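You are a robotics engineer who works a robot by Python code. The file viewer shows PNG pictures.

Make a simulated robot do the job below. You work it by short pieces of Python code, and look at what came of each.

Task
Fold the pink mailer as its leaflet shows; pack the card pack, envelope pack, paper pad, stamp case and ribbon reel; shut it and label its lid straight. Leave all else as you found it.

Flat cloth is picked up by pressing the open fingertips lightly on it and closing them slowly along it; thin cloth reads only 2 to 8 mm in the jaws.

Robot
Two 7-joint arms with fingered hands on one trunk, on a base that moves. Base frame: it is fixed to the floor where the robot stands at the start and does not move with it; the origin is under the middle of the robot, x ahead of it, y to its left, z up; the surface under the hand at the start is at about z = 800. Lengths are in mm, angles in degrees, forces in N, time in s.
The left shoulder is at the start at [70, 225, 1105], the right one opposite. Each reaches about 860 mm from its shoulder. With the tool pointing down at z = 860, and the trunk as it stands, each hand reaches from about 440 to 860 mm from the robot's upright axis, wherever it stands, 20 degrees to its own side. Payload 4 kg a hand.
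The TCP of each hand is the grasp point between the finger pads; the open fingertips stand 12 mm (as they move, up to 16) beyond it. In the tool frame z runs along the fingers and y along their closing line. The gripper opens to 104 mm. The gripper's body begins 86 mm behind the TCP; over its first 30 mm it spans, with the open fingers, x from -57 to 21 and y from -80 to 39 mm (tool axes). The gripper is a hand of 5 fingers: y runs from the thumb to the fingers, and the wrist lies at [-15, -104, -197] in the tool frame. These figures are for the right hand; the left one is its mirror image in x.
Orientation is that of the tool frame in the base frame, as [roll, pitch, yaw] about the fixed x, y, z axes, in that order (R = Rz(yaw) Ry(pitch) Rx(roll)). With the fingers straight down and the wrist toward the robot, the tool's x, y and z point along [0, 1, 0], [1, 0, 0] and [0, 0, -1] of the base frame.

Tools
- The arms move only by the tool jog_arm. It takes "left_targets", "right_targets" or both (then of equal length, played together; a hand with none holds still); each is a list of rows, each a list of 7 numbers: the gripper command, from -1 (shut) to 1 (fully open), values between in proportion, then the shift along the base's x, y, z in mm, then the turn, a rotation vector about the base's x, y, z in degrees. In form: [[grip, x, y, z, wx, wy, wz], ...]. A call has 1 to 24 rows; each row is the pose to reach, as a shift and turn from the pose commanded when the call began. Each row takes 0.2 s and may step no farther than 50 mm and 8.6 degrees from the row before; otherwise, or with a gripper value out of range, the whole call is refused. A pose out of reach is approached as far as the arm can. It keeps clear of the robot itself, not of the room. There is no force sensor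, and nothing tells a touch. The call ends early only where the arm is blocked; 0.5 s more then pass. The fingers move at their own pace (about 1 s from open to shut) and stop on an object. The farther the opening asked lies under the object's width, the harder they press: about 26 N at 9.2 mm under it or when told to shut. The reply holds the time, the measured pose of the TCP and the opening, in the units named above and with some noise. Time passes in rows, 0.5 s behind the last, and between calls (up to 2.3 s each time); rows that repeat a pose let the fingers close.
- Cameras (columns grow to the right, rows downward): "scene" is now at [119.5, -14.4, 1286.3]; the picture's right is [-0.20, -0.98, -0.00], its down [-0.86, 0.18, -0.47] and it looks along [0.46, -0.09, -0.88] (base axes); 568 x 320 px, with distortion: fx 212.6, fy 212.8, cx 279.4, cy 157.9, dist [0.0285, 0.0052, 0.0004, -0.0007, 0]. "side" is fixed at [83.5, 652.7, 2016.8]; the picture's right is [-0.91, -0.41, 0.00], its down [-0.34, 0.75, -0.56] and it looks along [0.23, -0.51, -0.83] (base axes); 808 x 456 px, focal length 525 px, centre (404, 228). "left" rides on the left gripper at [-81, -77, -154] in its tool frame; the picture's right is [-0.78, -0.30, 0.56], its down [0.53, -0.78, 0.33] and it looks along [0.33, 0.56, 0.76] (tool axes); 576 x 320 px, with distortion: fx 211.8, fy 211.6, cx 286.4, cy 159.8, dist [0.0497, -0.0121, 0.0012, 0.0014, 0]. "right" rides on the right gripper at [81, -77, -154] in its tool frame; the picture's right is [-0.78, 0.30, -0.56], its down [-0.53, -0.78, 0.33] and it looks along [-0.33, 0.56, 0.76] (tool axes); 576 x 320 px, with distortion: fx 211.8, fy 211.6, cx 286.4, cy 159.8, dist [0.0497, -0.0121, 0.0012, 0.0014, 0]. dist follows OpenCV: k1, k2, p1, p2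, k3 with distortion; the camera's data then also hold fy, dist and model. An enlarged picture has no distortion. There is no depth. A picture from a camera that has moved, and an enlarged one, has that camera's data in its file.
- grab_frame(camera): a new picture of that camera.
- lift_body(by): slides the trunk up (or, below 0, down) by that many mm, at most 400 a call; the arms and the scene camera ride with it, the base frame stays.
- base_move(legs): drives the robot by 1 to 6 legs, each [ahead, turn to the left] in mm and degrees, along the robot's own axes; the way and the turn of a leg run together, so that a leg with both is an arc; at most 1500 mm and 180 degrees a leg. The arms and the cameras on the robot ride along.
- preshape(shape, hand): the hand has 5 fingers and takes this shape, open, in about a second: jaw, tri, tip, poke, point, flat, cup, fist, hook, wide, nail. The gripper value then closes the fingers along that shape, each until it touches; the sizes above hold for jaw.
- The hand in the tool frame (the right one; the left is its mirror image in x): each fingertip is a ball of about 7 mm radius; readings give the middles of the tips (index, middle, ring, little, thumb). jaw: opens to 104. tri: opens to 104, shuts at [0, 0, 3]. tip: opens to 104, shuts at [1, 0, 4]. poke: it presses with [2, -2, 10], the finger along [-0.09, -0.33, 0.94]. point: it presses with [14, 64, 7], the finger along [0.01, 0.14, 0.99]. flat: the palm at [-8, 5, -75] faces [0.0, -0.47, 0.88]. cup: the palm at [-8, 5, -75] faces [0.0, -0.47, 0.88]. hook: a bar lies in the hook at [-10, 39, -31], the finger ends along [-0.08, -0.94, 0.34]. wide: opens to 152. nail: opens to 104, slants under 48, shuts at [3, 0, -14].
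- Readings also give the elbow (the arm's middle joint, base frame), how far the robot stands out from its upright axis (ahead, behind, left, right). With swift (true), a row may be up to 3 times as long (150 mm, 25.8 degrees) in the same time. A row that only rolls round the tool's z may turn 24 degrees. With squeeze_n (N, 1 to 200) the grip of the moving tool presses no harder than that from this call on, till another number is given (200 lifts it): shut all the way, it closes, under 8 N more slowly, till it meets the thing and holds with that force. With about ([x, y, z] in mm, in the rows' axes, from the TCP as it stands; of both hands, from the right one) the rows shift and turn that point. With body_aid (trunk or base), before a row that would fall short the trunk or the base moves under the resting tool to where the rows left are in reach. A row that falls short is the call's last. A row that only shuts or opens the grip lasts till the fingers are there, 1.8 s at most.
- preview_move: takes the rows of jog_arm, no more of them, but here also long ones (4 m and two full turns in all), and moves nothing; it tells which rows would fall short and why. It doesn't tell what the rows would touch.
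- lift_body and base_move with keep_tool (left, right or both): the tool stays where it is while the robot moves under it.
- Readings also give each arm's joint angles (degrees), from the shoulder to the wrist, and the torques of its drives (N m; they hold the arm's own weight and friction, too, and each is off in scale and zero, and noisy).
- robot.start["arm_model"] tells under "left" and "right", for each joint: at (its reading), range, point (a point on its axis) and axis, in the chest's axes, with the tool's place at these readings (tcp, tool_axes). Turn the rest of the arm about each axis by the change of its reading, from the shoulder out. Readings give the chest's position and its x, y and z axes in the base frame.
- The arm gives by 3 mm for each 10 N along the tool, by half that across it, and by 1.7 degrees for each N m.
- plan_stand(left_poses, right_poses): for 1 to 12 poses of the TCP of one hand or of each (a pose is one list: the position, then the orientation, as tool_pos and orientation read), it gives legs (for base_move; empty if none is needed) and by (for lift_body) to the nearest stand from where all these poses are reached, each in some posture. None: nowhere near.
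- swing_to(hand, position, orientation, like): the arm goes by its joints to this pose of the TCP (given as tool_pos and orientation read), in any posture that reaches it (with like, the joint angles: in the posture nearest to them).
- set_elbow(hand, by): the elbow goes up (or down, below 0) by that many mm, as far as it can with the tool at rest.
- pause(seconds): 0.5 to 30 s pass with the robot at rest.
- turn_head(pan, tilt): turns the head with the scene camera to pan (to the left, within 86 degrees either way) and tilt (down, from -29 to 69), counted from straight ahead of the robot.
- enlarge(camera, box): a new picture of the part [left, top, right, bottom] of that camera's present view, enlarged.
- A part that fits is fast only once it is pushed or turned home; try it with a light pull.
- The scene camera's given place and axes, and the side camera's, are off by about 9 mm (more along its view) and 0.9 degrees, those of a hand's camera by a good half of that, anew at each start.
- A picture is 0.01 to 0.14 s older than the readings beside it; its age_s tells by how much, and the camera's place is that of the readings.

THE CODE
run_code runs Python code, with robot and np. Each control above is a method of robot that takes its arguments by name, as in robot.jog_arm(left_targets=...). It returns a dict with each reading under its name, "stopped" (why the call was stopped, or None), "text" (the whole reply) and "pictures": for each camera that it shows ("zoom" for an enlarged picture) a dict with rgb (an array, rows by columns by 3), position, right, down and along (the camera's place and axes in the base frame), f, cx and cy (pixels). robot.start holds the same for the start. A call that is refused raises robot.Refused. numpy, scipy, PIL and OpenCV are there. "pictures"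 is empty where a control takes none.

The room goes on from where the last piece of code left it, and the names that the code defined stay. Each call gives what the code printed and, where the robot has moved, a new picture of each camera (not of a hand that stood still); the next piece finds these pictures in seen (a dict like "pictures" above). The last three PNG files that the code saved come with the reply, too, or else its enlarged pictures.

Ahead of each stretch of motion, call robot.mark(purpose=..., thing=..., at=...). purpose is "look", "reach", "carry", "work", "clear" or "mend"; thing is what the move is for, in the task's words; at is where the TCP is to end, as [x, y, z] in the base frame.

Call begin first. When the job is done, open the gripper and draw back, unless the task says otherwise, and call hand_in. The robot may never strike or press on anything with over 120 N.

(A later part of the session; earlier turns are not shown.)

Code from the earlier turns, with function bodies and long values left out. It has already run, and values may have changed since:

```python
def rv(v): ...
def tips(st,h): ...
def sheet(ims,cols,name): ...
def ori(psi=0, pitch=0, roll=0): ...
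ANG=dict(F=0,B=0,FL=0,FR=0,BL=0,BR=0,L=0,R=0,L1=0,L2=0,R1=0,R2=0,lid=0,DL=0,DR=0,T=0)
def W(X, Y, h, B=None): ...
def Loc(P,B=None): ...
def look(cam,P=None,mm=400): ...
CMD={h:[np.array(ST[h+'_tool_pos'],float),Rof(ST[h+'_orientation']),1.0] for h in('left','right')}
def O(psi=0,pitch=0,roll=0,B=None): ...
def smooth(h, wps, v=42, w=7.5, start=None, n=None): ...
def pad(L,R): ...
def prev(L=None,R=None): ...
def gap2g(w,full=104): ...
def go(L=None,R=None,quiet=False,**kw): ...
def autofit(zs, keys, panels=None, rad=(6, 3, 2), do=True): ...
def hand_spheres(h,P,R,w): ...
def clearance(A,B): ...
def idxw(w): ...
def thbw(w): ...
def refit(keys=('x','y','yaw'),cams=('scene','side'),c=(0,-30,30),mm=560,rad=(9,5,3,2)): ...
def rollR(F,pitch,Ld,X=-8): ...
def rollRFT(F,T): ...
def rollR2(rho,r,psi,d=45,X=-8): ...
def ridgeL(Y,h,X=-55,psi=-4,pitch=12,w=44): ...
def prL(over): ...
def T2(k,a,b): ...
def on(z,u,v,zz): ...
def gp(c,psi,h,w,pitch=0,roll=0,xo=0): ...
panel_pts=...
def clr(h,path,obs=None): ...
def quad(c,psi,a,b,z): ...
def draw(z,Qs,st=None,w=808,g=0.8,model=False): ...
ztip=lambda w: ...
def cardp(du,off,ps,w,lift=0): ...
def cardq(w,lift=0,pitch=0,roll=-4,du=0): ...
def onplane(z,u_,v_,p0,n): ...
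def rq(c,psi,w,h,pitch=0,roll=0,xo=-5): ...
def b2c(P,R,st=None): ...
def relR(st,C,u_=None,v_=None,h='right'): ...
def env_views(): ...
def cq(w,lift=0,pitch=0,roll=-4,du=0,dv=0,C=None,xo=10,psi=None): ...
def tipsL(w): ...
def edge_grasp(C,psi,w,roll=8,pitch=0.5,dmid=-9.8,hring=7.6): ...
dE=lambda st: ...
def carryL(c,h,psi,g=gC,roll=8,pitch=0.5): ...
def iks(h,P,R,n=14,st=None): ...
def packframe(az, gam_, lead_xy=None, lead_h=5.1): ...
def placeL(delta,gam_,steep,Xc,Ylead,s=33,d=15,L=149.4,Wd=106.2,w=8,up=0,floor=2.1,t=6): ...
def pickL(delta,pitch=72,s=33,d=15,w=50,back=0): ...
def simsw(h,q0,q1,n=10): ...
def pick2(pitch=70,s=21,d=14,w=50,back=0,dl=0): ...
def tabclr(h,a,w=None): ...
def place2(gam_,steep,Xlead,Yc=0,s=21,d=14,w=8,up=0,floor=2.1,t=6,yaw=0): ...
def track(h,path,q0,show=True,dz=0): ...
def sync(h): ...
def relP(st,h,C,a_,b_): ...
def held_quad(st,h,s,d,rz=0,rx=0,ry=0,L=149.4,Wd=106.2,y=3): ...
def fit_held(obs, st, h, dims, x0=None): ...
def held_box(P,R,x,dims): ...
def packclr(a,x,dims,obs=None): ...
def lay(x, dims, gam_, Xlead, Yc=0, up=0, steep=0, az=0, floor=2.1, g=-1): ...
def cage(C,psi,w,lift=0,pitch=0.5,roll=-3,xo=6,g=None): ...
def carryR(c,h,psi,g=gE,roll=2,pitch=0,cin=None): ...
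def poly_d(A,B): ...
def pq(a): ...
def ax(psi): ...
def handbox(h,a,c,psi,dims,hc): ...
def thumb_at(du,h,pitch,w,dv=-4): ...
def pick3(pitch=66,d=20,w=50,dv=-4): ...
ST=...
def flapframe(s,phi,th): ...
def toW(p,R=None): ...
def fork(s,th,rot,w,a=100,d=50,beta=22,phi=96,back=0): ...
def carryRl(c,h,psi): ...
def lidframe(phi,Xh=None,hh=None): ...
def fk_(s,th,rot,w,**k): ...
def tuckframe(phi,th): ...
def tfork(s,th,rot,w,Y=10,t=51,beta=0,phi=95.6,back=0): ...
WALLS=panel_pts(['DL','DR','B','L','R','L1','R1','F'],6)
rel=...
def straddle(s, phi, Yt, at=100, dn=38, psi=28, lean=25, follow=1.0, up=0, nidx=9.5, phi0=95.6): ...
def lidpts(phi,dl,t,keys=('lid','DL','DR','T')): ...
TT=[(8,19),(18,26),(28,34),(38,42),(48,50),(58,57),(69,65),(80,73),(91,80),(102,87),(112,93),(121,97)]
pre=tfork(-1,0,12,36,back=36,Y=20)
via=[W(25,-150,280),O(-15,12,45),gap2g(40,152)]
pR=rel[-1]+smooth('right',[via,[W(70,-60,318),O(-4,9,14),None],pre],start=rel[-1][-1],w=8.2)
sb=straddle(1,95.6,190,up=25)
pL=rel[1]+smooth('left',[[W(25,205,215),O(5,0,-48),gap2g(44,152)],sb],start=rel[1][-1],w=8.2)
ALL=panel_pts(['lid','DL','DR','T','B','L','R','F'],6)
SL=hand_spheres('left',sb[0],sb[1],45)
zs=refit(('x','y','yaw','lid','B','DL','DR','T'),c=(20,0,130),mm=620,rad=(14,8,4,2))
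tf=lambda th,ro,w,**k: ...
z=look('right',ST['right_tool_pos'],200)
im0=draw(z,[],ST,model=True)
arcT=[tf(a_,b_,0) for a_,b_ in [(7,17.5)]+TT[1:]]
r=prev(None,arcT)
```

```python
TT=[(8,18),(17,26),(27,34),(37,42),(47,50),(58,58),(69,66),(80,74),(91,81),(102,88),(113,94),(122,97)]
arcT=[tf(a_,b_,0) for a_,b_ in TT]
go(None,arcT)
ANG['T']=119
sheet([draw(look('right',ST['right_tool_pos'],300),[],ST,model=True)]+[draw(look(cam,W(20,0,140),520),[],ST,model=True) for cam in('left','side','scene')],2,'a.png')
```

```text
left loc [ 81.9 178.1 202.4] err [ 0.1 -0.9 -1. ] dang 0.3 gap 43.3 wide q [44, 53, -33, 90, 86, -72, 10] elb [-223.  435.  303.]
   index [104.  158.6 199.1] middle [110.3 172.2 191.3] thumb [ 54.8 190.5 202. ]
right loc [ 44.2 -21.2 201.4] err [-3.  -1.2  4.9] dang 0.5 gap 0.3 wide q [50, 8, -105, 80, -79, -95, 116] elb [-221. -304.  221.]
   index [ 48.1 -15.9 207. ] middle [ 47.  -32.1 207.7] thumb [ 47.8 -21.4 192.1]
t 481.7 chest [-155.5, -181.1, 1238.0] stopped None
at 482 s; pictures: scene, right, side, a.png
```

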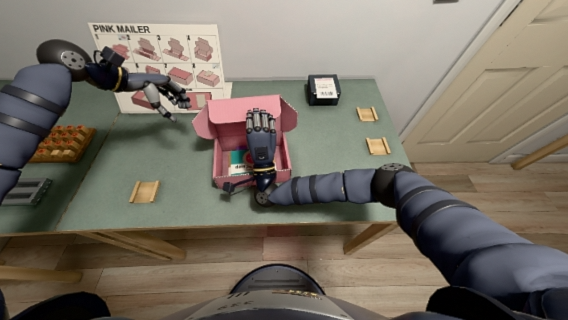

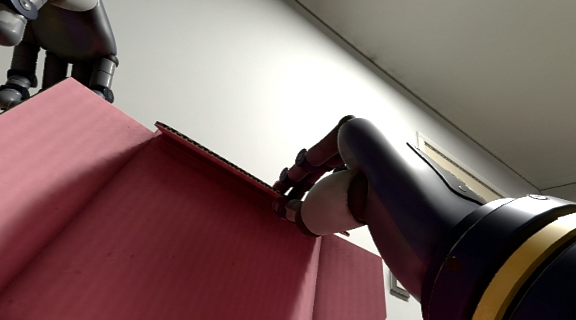

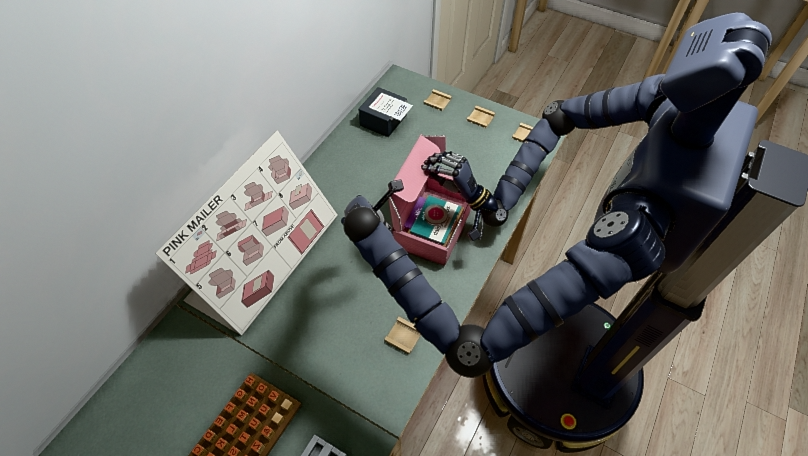

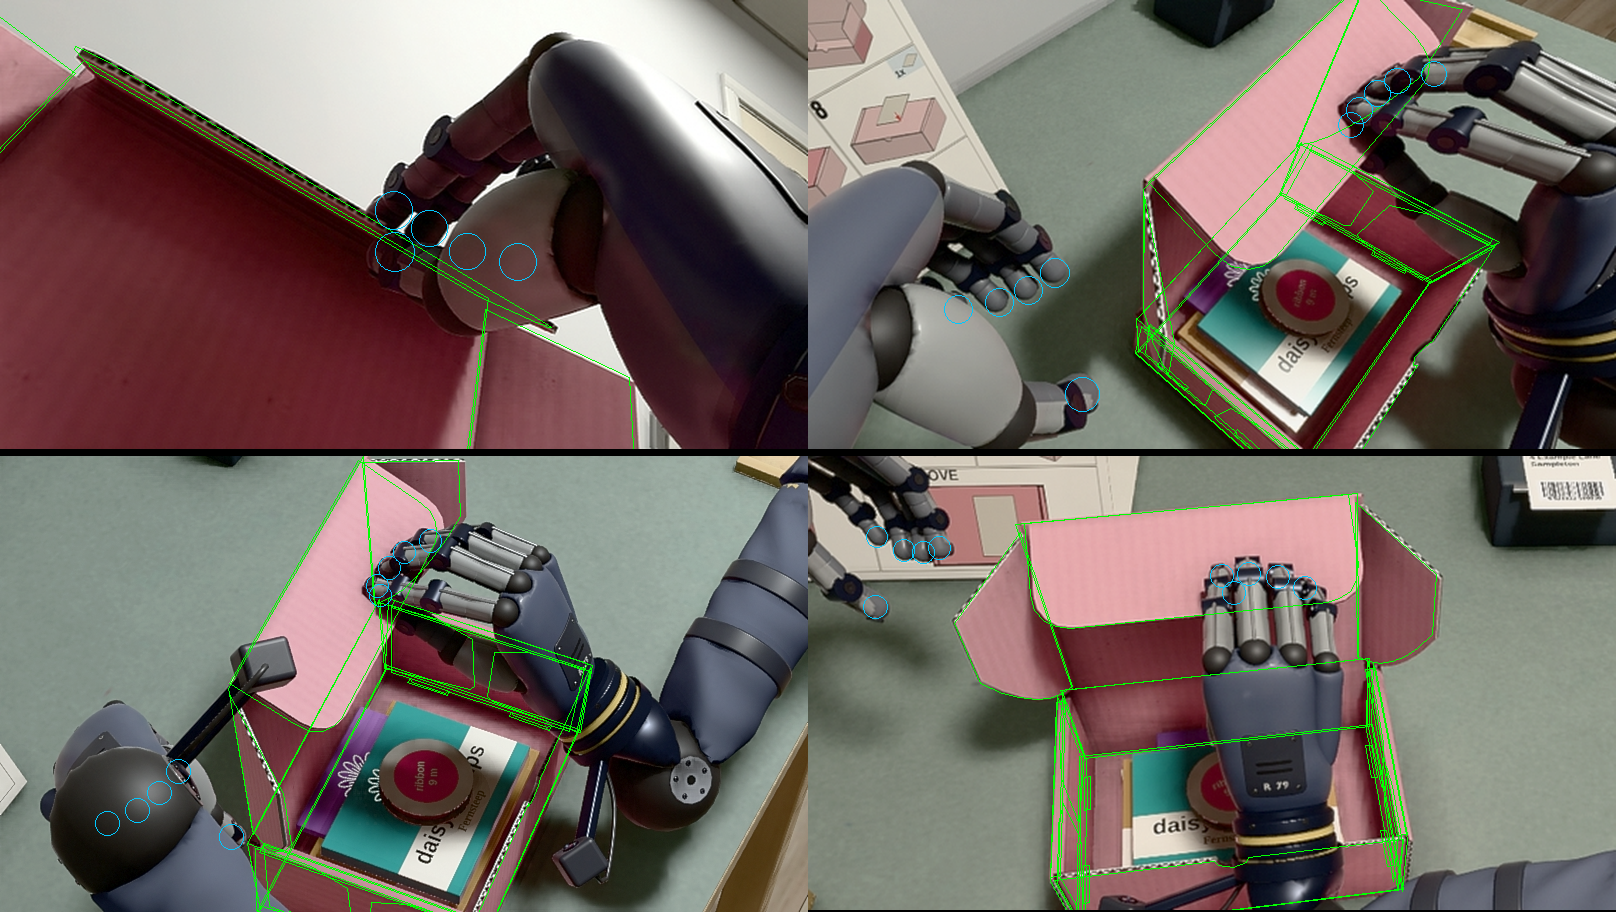

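```python
relT=[tf(112,90,10),tf(98,82,22),tf(83,74,32),tf(70,66,40,back=10),tf(62,58,44,back=34)]
sbR=straddle(-1,95.3,185,up=20,phi0=95.3)
pR=relT+smooth('right',[[W(-5,-85,272),O(10,36,10),gap2g(44,152)],[W(35,-165,245),O(22,12,20),None],sbR],start=relT[-1],w=8.2)
ANG['T']=59; ALL=panel_pts(['lid','DL','DR','T','B','L','R','F'],6)
print(len(pR),clr('right',pR[3:],ALL))
r=prev(None,pR)
if not any('short' in k for k in r) and min(clr('right',pR[4:],ALL))>10:
    robot.mark(purpose='reach',thing='lid',at=sbR[0].tolist())
    go(None,pR)
    zs=refit(('x','y','yaw','lid','B','DL','DR','T'),c=(20,0,130),mm=620,rad=(14,8,4,2))
    sheet([draw(z,[],ST,model=True) for z in zs]+[draw(look(cam,W(40,0,150),400),[],ST,model=True) for cam in('left','right')],2,'a.png')
```

```text
15 [7.3, 22.2, 21.7, 22.4, 22.1, 23.3, 22.2, 28.9, 37.7, 33.8, 24.7, 29.0]
every row is in reach
right fingertips at the last pose, as now bent (base frame): [[440.0, -322.0, 997.0], [448.0, -335.0, 991.0], [455.0, -350.0, 986.0], [466.0, -367.0, 990.0], [431.0, -334.0, 997.0]]
left loc [ 82.6 180.  203.1] err [ 0.7  1.  -0.3] dang 0.2 gap 43.3 wide q [44, 53, -33, 90, 86, -72, 10] elb [-223.  435.  303.]
   index [104.6 160.5 199.8] middle [110.9 174.1 192. ] thumb [ 55.4 192.4 202.8]
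right loc [  81.5 -173.4  198.7] err [-0.6 -0.7  0.3] dang 0.2 gap 42.5 wide q [77, 36, -79, 76, 103, -56, 7] elb [-223. -456.  378.]
   index [ 103.4 -153.5  195.7] middle [ 108.8 -168.5  187.3] thumb [  55.  -186.7  198.8]
t 485.1 chest [-153.0, -180.6, 1239.0] stopped None
n [232, 260] med 0.32
{'x': 354.3, 'y': -158.3, 'yaw': 0.6, 'lid': 0.6, 'B': 84.1, 'DL': 51.8, 'DR': 50.5, 'T': 64.5}
at 485 s; pictures: scene, right, side, a.png
```

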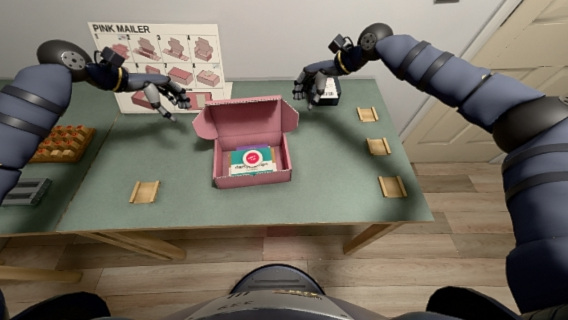

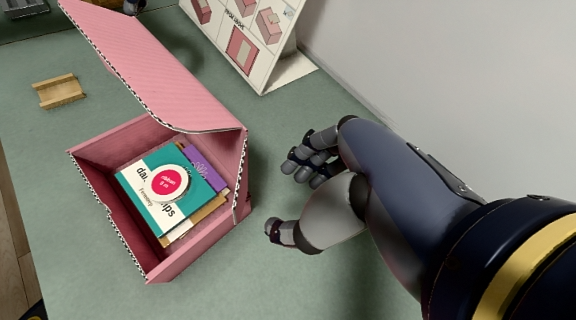

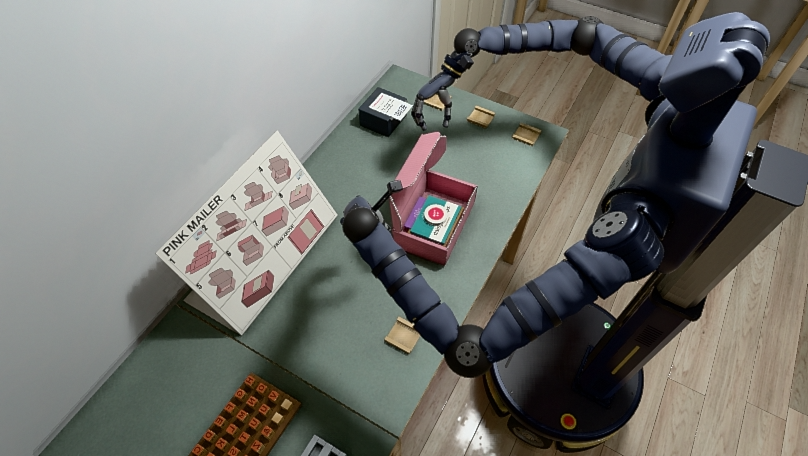

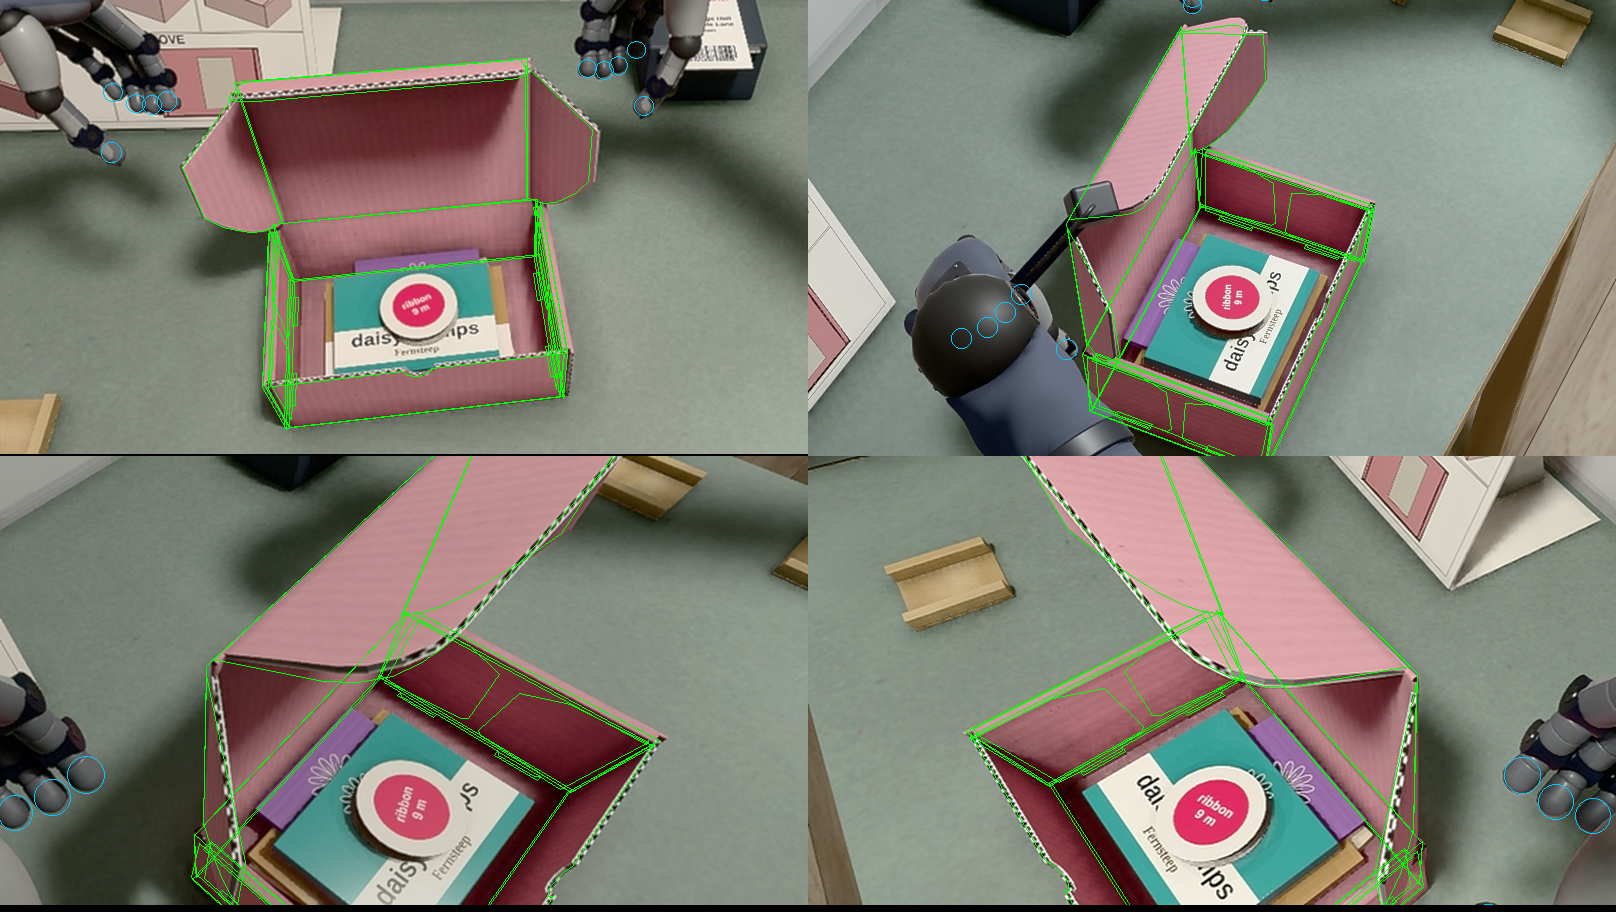

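```python
zs=[look(cam,W(20,0,120),mm) for cam,mm in(('scene',560),('side',560),('left',420),('right',420))]
autofit(zs,['x','y','yaw','lid','B','DL','DR','T'],rad=(8,5,3,2))
HX=[74.3+74.7*np.cos(np.radians(ANG['B'])),75.4]; ph0=180-ANG['B']-ANG['lid']; print(HX,ph0)
sd=lambda s,phi,Yt,**k: tuple(straddle(s,phi,Yt,phi0=ph0,follow=0.8,**k))
seq=[(ph0,172,10),(ph0,152,2),(ph0,135,0),(ph0,119,0),(ph0-1,109,0),(ph0-7,107,0),(ph0-14,107,0),(75,107,0)]
pL=[sd(1,p_,y_,up=u_) for p_,y_,u_ in seq]; pR=[sd(-1,p_,y_,up=u_) for p_,y_,u_ in seq]
rest=[68,61,54,47,41]
r=prev(pL+[sd(1,p_,108) for p_ in rest],pR+[sd(-1,p_,108) for p_ in rest])
print([round((a[2]+1)*76,1) for a in pL],[clearance(hand_spheres('left',a[0],a[1],42),hand_spheres('right',b[0],b[1],42))[0] for a,b in zip(pL,pR)][-1])
for p_ in(75,54,41):
    a=sd(1,p_,108); S=hand_spheres('left',a[0],a[1],(a[2]+1)*76); print(p_,round((a[2]+1)*76),[(k,clearance(S,lidpts(p_,95,64,(k,)))[:2]) for k in('lid','DL','T','L1')])
```

```text
n [234, 257, 119, 125] med 0.35
{'x': 354.3, 'y': -158.3, 'yaw': 0.5, 'lid': 0.4, 'B': 84.2, 'DL': 50.8, 'DR': 48.8, 'T': 64.2}
[np.float64(81.82119610037331), 75.4] 95.32962722738591
every row is in reach
left fingertips at the last pose, as now bent (base frame): [[373.0, -83.0, 942.0], [383.0, -70.0, 942.0], [391.0, -55.0, 944.0], [397.0, -39.0, 954.0], [335.0, -51.0, 911.0]]
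right fingertips at the last pose, as now bent (base frame): [[373.0, -235.0, 944.0], [383.0, -248.0, 943.0], [392.0, -263.0, 945.0], [398.0, -278.0, 955.0], [336.0, -267.0, 913.0]]
[np.float64(42.5), np.float64(42.5), np.float64(42.5), np.float64(42.5), np.float64(42.5), np.float64(42.2), np.float64(42.5), np.float64(42.5)] 135.1
75 42 [('lid', (np.float64(1.9), 0)), ('DL', (np.float64(-2.3), 32)), ('T', (np.float64(16.8), 38)), ('L1', (np.float64(76.1), 32))]
54 43 [('lid', (np.float64(1.6), 0)), ('DL', (np.float64(-2.3), 32)), ('T', (np.float64(16.6), 38)), ('L1', (np.float64(48.1), 32))]
41 43 [('lid', (np.float64(1.7), 0)), ('DL', (np.float64(-2.3), 32)), ('T', (np.float64(16.5), 38)), ('L1', (np.float64(26.6), 32))]
at 485 s; pictures: scene, side, 1933_zoom.png, 1935_zoom.png, 1937_zoom.png
```

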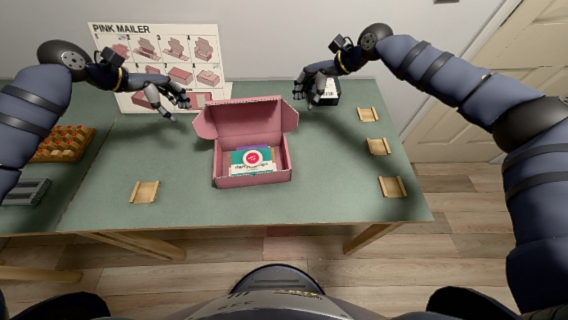

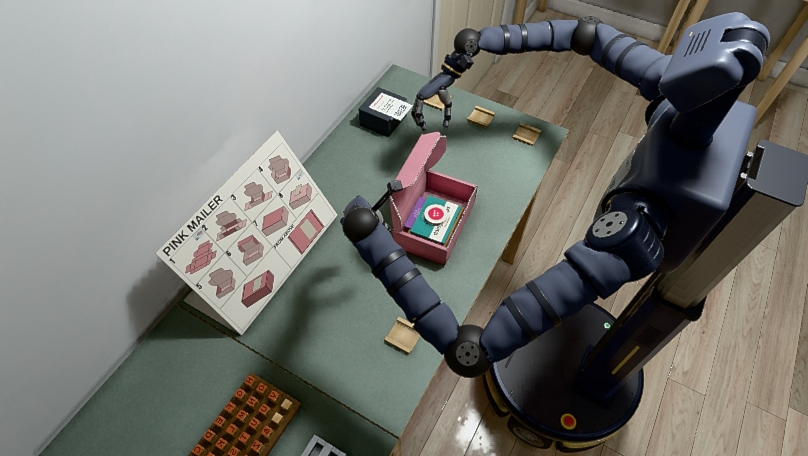

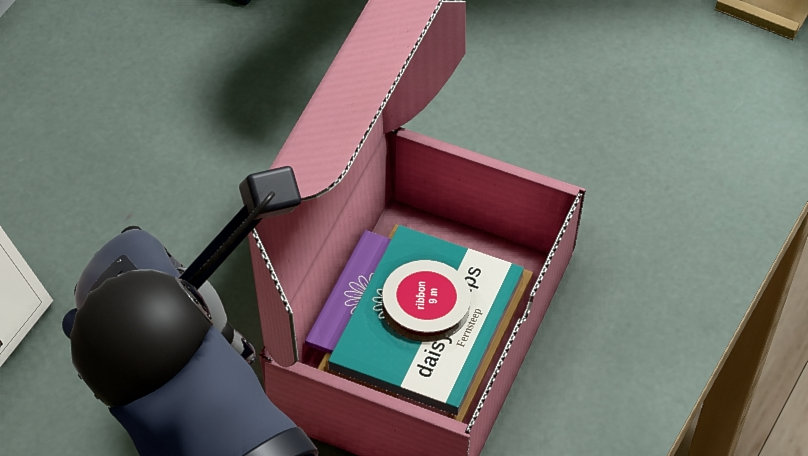

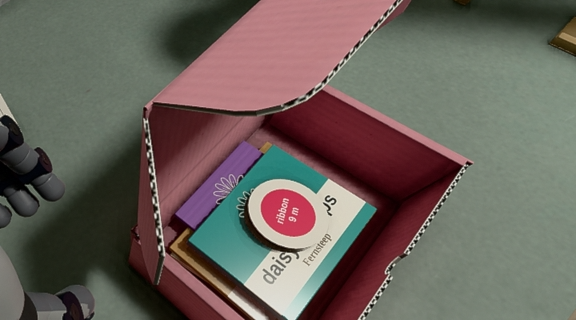

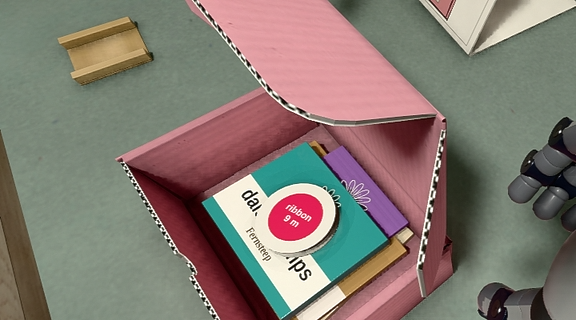

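```python
gL,gR=CMD['left'][2],CMD['right'][2]
fixg=lambda p,g:[(a[0],a[1],g) for a in p]
robot.mark(purpose='work',thing='lid',at=sd(1,45,108)[0].tolist())
go(fixg(pL,gL),fixg(pR,gR))
ANG['lid']=180-76-ANG['B']; ANG['DL']=ANG['DR']=98
zs=[look(cam,W(40,0,110),mm) for cam,mm in(('scene',420),('side',420))]+[look('left',W(50,100,110),260),look('right',W(50,-100,110),260)]
sheet([draw(z,[],ST,model=True) for z in zs],2,'a.png')
```

```text
left loc [ 45.   92.8 169.4] err [ 0.4 -1.9 -0.1] dang 0.4 gap 43.0 wide q [32, 52, -36, 111, 64, -53, 22] elb [-258.  436.  267.]
   index [ 67.2  72.5 172.6] middle [ 75.3  86.6 166.8] thumb [ 19.9 105.1 161.6]
right loc [ 44.6 -95.9 170.1] err [-0.  -1.3  0.6] dang 0.4 gap 43.2 wide q [75, 39, -89, 100, 70, -34, 35] elb [-230. -467.  368.]
   index [ 66.1 -75.7 173.5] middle [ 74.1 -90.9 167. ] thumb [  19.3 -109.4  162.7]
t 487.2 chest [-154.4, -180.2, 1238.0] stopped None
at 487 s; pictures: scene, right, left, side, a.png
```

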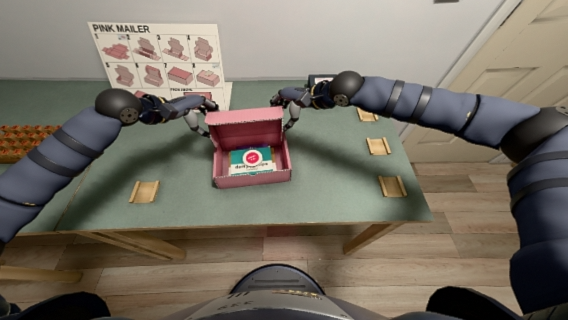

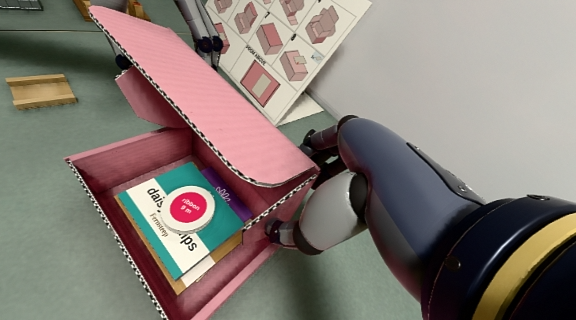

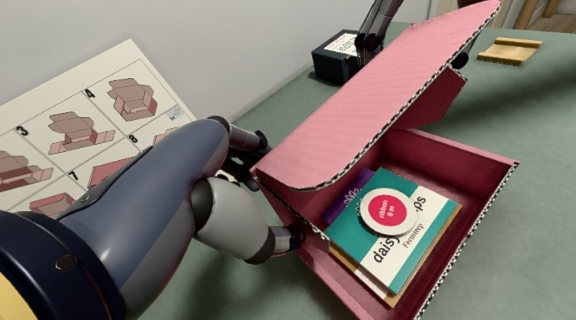

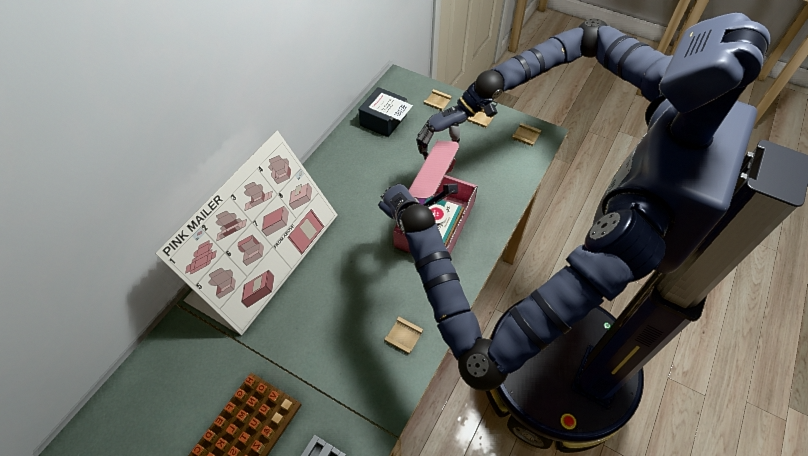

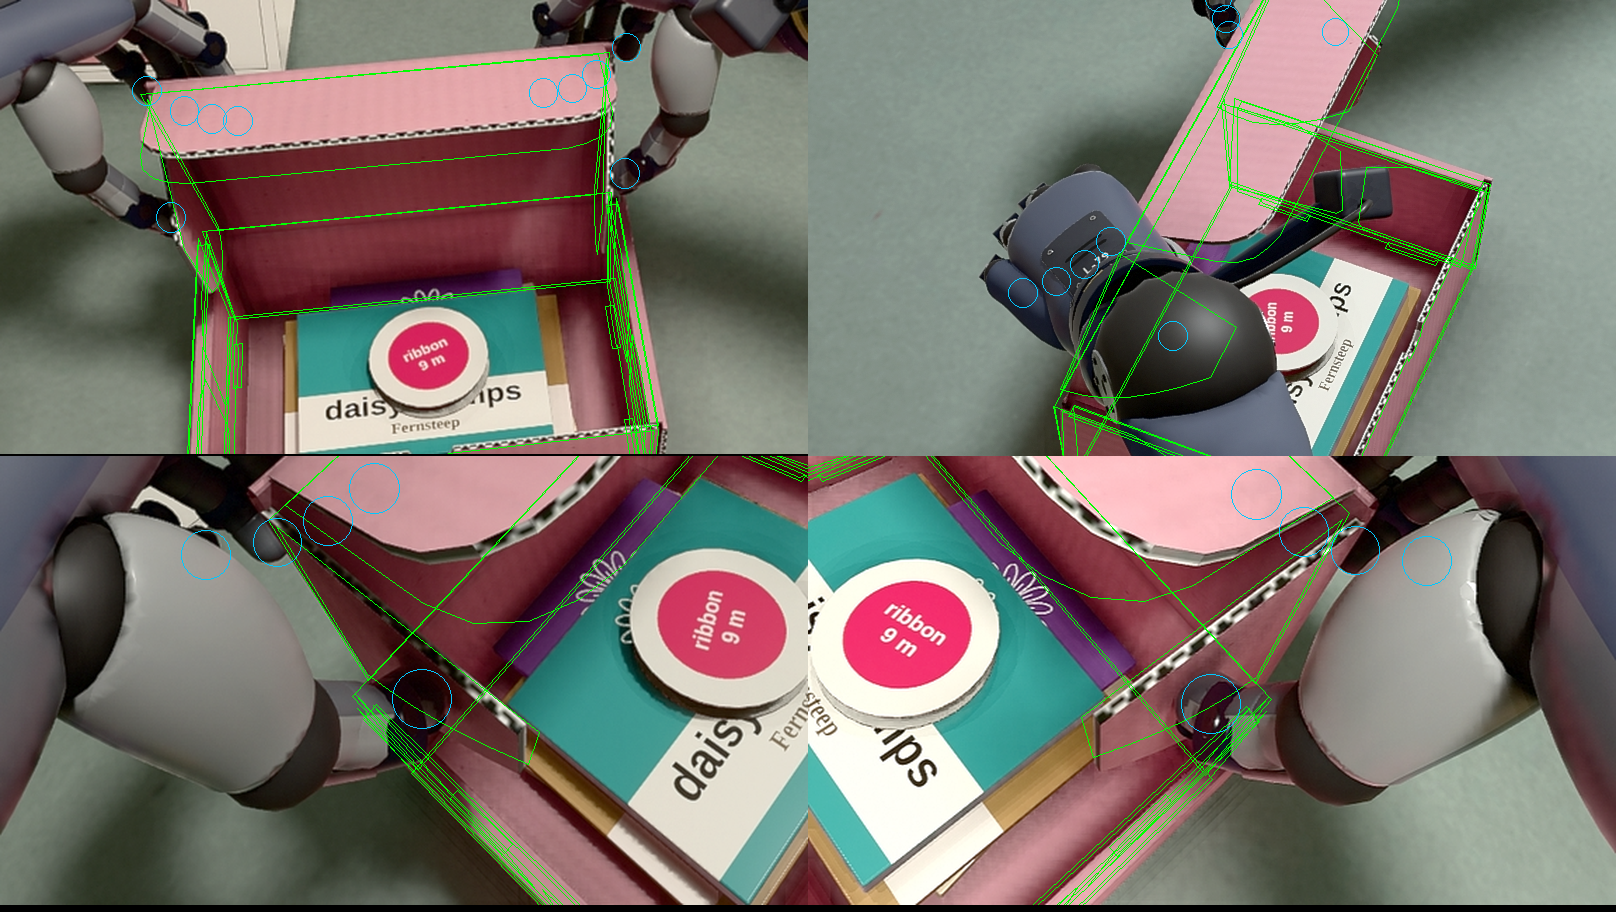

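```python
seq=[(69,107),(63,107),(57,107.5),(51,108.5),(45,110)]
go(fixg([sd(1,p_,y_) for p_,y_ in seq],gL),fixg([sd(-1,p_,y_) for p_,y_ in seq],gR))
ANG['lid']=180-47-ANG['B']; ANG['DL']=ANG['DR']=94; ANG['T']=60
zs=[look(cam,W(10,0,110),mm) for cam,mm in(('scene',420),('side',420))]+[look('left',W(10,80,100),330),look('right',W(10,-80,100),330)]
autofit(zs,['x','y','yaw','lid','B','T'],rad=(12,7,3,2))
sheet([draw(z,[],ST,model=True) for z in zs],2,'a.png')
```

```text
left loc [  4.7  96.6 138.1] err [ 0.  -0.9  1.7] dang 0.2 gap 43.3 wide q [6, 55, -27, 123, 30, -28, 28] elb [-349.  458.  242.]
   index [ 23.5  76.2 149.8] middle [ 33.4  90.3 147.8] thumb [-16.6 109.5 119.9]
right loc [  2.9 -98.6 138.4] err [-1.7 -1.1  2. ] dang 0.5 gap 43.9 wide q [48, 45, -75, 114, 14, -28, 54] elb [-305. -491.  278.]
   index [ 21.1 -78.5 150.4] middle [ 31.1 -93.6 147.5] thumb [ -18.7 -111.5  122.3]
t 488.8 chest [-154.6, -180.3, 1238.0] stopped None
n [259, 194, 35, 82] med 0.56
{'x': 355.5, 'y': -161.2, 'yaw': 0.0, 'lid': 40.0, 'B': 89.4, 'T': 63.9}
at 489 s; pictures: scene, right, left, side, a.png
```

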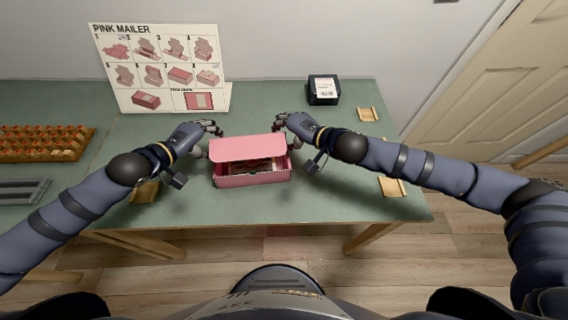

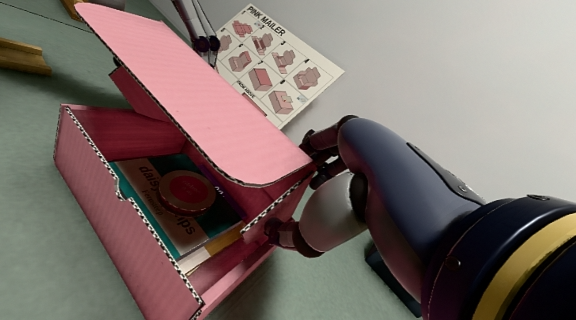

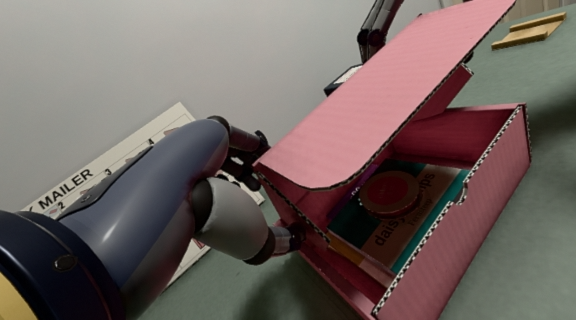

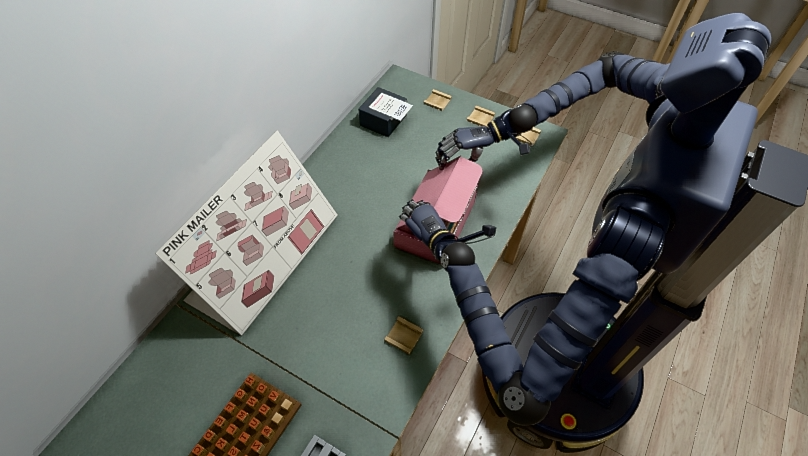

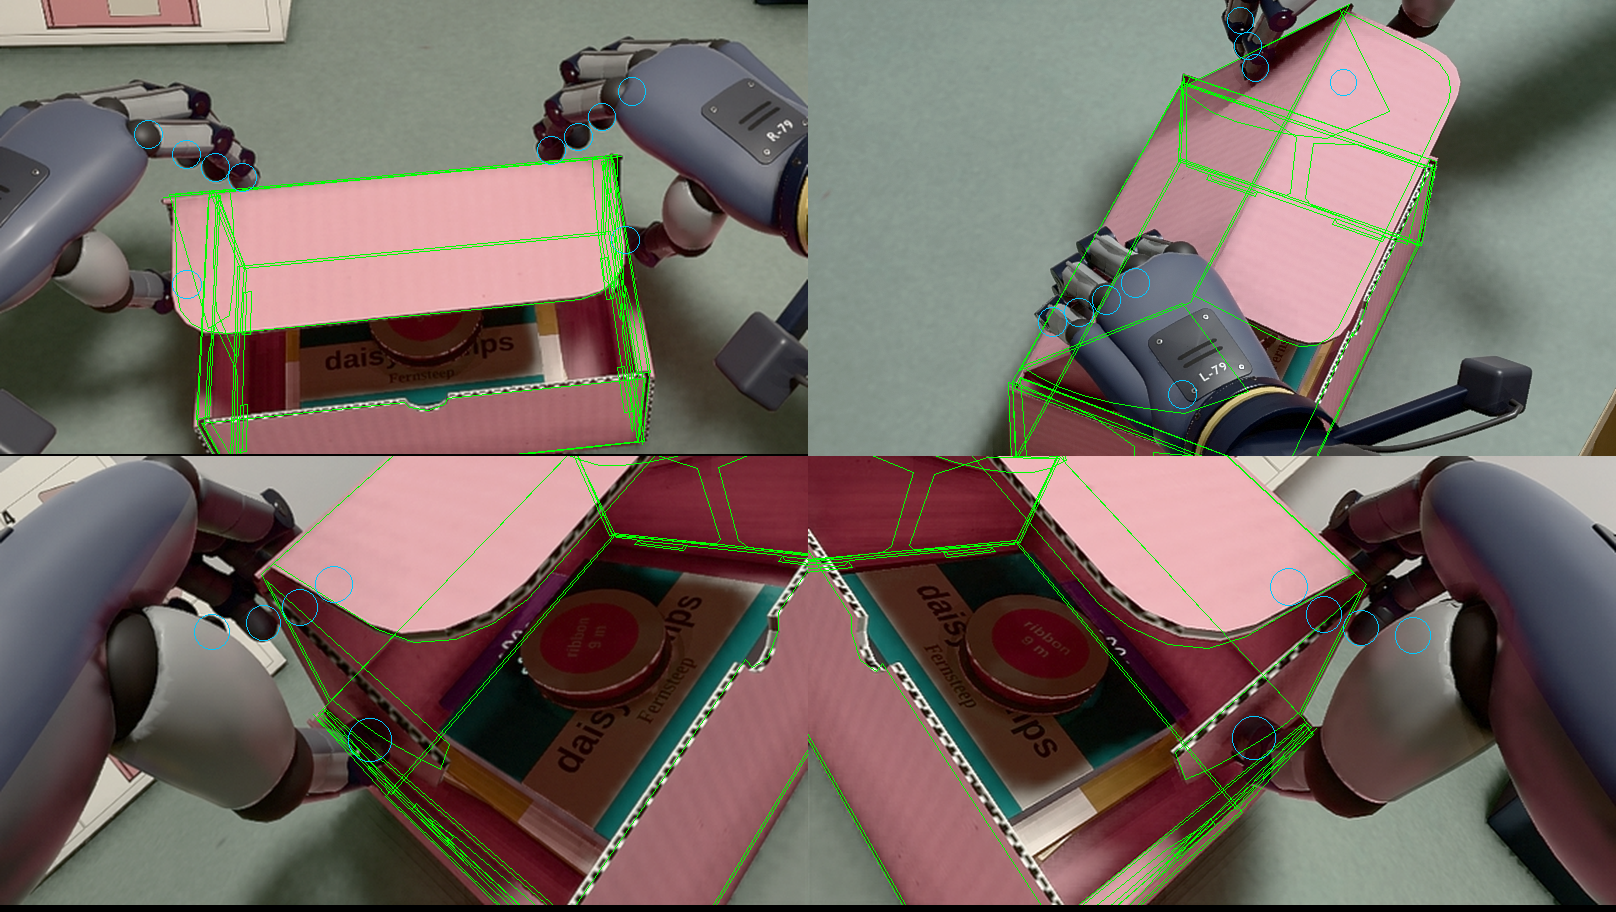

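```python
HX=[75.2,75.8]; ANG['B']=89.3
def tipat(h,p,R,w=43,which=0):
    t=idxw(w).copy()
    if which==1: t[0]=-11
    if h=='left': t[0]*=-1
    return [W(*p)-R@t,R,CMD[h][2]]
def lidL(phi,R,a=108,Y=74,off=8.3):
    H,ea,ni=lidframe(phi); return tipat('left',H+a*ea-off*ni+[0,Y,0],R)
def pushR(phi,th,t,off=8.3,Y=-30,R=None):
    o,et,nn=tuckframe(phi,th); return tipat('right',o+t*et+off*nn+[0,Y,0],O(8,48,0) if R is None else R,which=1)
H,ea,ni=lidframe(50.6)
for h in('left','right'):
    q=Loc(tips(ST,h)[0])-H; print(h,'index a',round(q@ea,1),'off',round(-q@ni,1),'Y',round(q[1],1))
RL0=CMD['left'][1]; RR0=CMD['right'][1]
print('left ori now',np.round(RL0[:,2],2),np.round(RL0[:,1],2))
L_a=[lidL(43,RL0,a=91,Y=78),lidL(37,O(-42,24,-18),a=94,Y=78),lidL(35,O(-48,18,-14),a=96,Y=77)]
pL=smooth('left',L_a[:1],n=2); pL+=smooth('left',L_a[1:],start=pL[-1],n=5)
H,ea,ni=lidframe(43); r1=tipat('right',H+91*ea-8.3*ni+[0,-80,0],RR0)
R_a=[[r1[0]+[-6,-26,22],RR0,None],[W(-75,-112,178),O(22,44,12),None],pushR(35,60,52,off=34,Y=-42),pushR(35,60,52,off=16)]
pR=smooth('right',[r1],n=2); pR+=smooth('right',R_a,start=pR[-1],v=36)
phs=np.interp(np.arange(20),[0,1,6],[47,43,35])
def allpts(phi,th): return np.r_[lidpts(phi,91,th),panel_pts(['B','L','R','L1','R1','F'],5)]
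L_,R_=pad(pL,pR); print(len(L_))
for i,(a,b) in enumerate(zip(L_,R_)):
    A=allpts(phs[i],61); SL=hand_spheres('left',a[0],a[1],43); SR=hand_spheres('right',b[0],b[1],43)
    print(i,clearance(SL,A)[:2],clearance(SL[1:32],A)[0],clearance(SR,A)[:2],clearance(SL,SR)[0])
seq=[(35,66,52),(35,78,52),(35,90,52),(35,102,52),(35,113,52),(30,113,46),(25,112,38),(20,110,30)]
pR2=[tuple(pushR(*s_)) for s_ in seq]
pL2=[pL[-1]]*5+[tuple(lidL(30,O(-51,14,-11),a=98,Y=76)),tuple(lidL(25,O(-54,10,-9),a=100,Y=75)),tuple(lidL(20,O(-56,6,-7),a=102,Y=74))]
for s_,a,b in zip(seq,pL2,pR2):
    A=allpts(s_[0],s_[1]); SL=hand_spheres('left',a[0],a[1],43); SR=hand_spheres('right',b[0],b[1],43)
    print(s_,clearance(SL,A)[:2],clearance(SL[32:],A)[0],clearance(SR,A)[:2],clearance(SR,panel_pts(['F'],5))[:2],clearance(SL,SR)[0])
r=prev(L_+pL2,R_+pR2)
```

```text
left index a 91.2 off 5.5 Y 79.3
right index a 92.3 off 5.1 Y -75.4
left ori now [ 0.36 -0.37 -0.86] [ 0.73 -0.46  0.51]
10
0 (np.float64(-2.2), 0) 4.2 (np.float64(-3.3), 32) 141.4
1 (np.float64(-3.4), 32) 6.0 (np.float64(-0.7), 32) 142.3
2 (np.float64(-1.1), 32) 4.4 (np.float64(14.9), 0) 169.5
3 (np.float64(-0.5), 0) 3.6 (np.float64(17.7), 0) 173.2
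4 (np.float64(-0.3), 0) 3.4 (np.float64(16.5), 32) 177.3
5 (np.float64(-0.3), 0) 3.7 (np.float64(15.1), 32) 177.3
6 (np.float64(0.3), 0) 4.7 (np.float64(18.3), 32) 166.3
7 (np.float64(0.3), 0) 4.7 (np.float64(24.1), 32) 154.0
8 (np.float64(0.3), 0) 4.7 (np.float64(29.7), 8) 141.0
9 (np.float64(0.3), 0) 4.7 (np.float64(8.7), 8) 120.6
(35, 66, 52) (np.float64(0.3), 0) 7.7 (np.float64(0.1), 8) (np.float64(51.6), 32) 116.2
(35, 78, 52) (np.float64(0.3), 0) 7.7 (np.float64(-0.0), 8) (np.float64(43.8), 32) 112.7
(35, 90, 52) (np.float64(0.3), 0) 7.7 (np.float64(-0.1), 8) (np.float64(35.5), 32) 108.6
(35, 102, 52) (np.float64(0.3), 0) 7.7 (np.float64(-0.3), 8) (np.float64(26.9), 32) 104.1
(35, 113, 52) (np.float64(0.3), 0) 7.7 (np.float64(-0.3), 8) (np.float64(18.0), 32) 99.6
(30, 113, 46) (np.float64(0.4), 0) 9.1 (np.float64(-0.5), 8) (np.float64(19.7), 32) 96.0
(25, 112, 38) (np.float64(0.0), 0) 10.3 (np.float64(-0.2), 8) (np.float64(16.7), 0) 92.4
(20, 110, 30) (np.float64(0.3), 0) 10.6 (np.float64(-0.6), 8) (np.float64(12.0), 0) 89.3
every row is in reach
left fingertips at the last pose, as now bent (base frame): [[339.0, -89.0, 918.0], [353.0, -80.0, 916.0], [366.0, -70.0, 918.0], [381.0, -62.0, 928.0], [311.0, -37.0, 912.0]]
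right fingertips at the last pose, as now bent (base frame): [[284.0, -175.0, 897.0], [286.0, -192.0, 896.0], [286.0, -209.0, 899.0], [280.0, -225.0, 909.0], [244.0, -186.0, 854.0]]
at 489 s; pictures: scene, side
```

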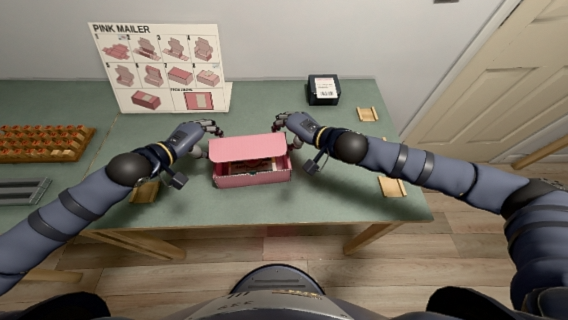

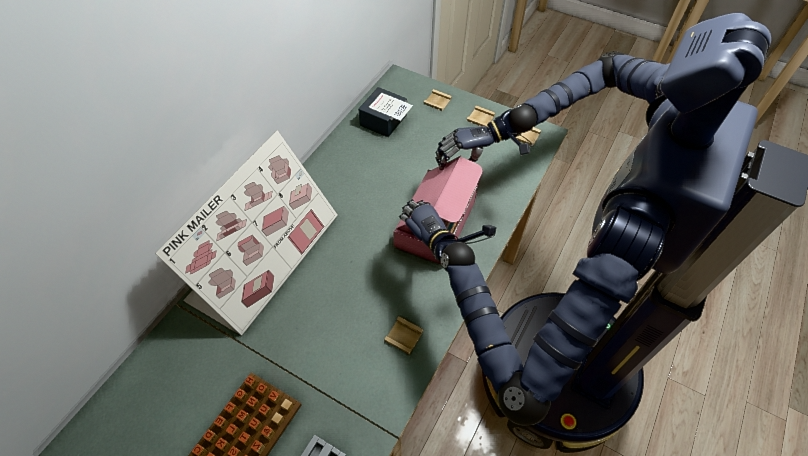

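```python
robot.mark(purpose='work',thing='lid',at=pL[-1][0].tolist())
go(pL,pR)
ANG['lid']=180-35-ANG['B']; ANG['DL']=ANG['DR']=90; ANG['T']=61
zs=[look(cam,W(-10,0,110),mm) for cam,mm in(('scene',420),('side',420))]+[look('left',W(-30,40,100),360),look('right',W(-60,0,110),360)]
autofit(zs,['x','y','yaw','lid','T'],rad=(10,6,3,2)); print(180-ANG['B']-ANG['lid'])
sheet([draw(z,[],ST,model=True) for z in zs],2,'a.png')
```

```text
left loc [-11.6 100.8 130.4] err [ 0.6 -1.2 -0.9] dang 0.5 gap 42.7 wide q [38, 66, -57, 114, 87, -28, -10] elb [-285.  479.  324.]
   index [  0.9  75.6 136.9] middle [ 15.2  85.5 133. ] thumb [-29.9 119.2 119.1]
right loc [-121.6  -22.4  133.5] err [-1.2 -0.2  0.5] dang 0.4 gap 42.2 wide q [-2, 18, -66, 124, -67, -58, 67] elb [-475. -338.  115.]
   index [-101.2  -13.6  151.7] middle [-97.8 -30.7 152.2] thumb [-138.9  -24.7  109.7]
t 491.8 chest [-154.5, -180.0, 1238.5] stopped None
n [43, 57, 64, 24] med 0.61
{'x': 352.2, 'y': -163.9, 'yaw': 1.0, 'lid': 52.0, 'T': 50.4}
38.66616096304636
at 492 s; pictures: scene, right, left, side, a.png
```

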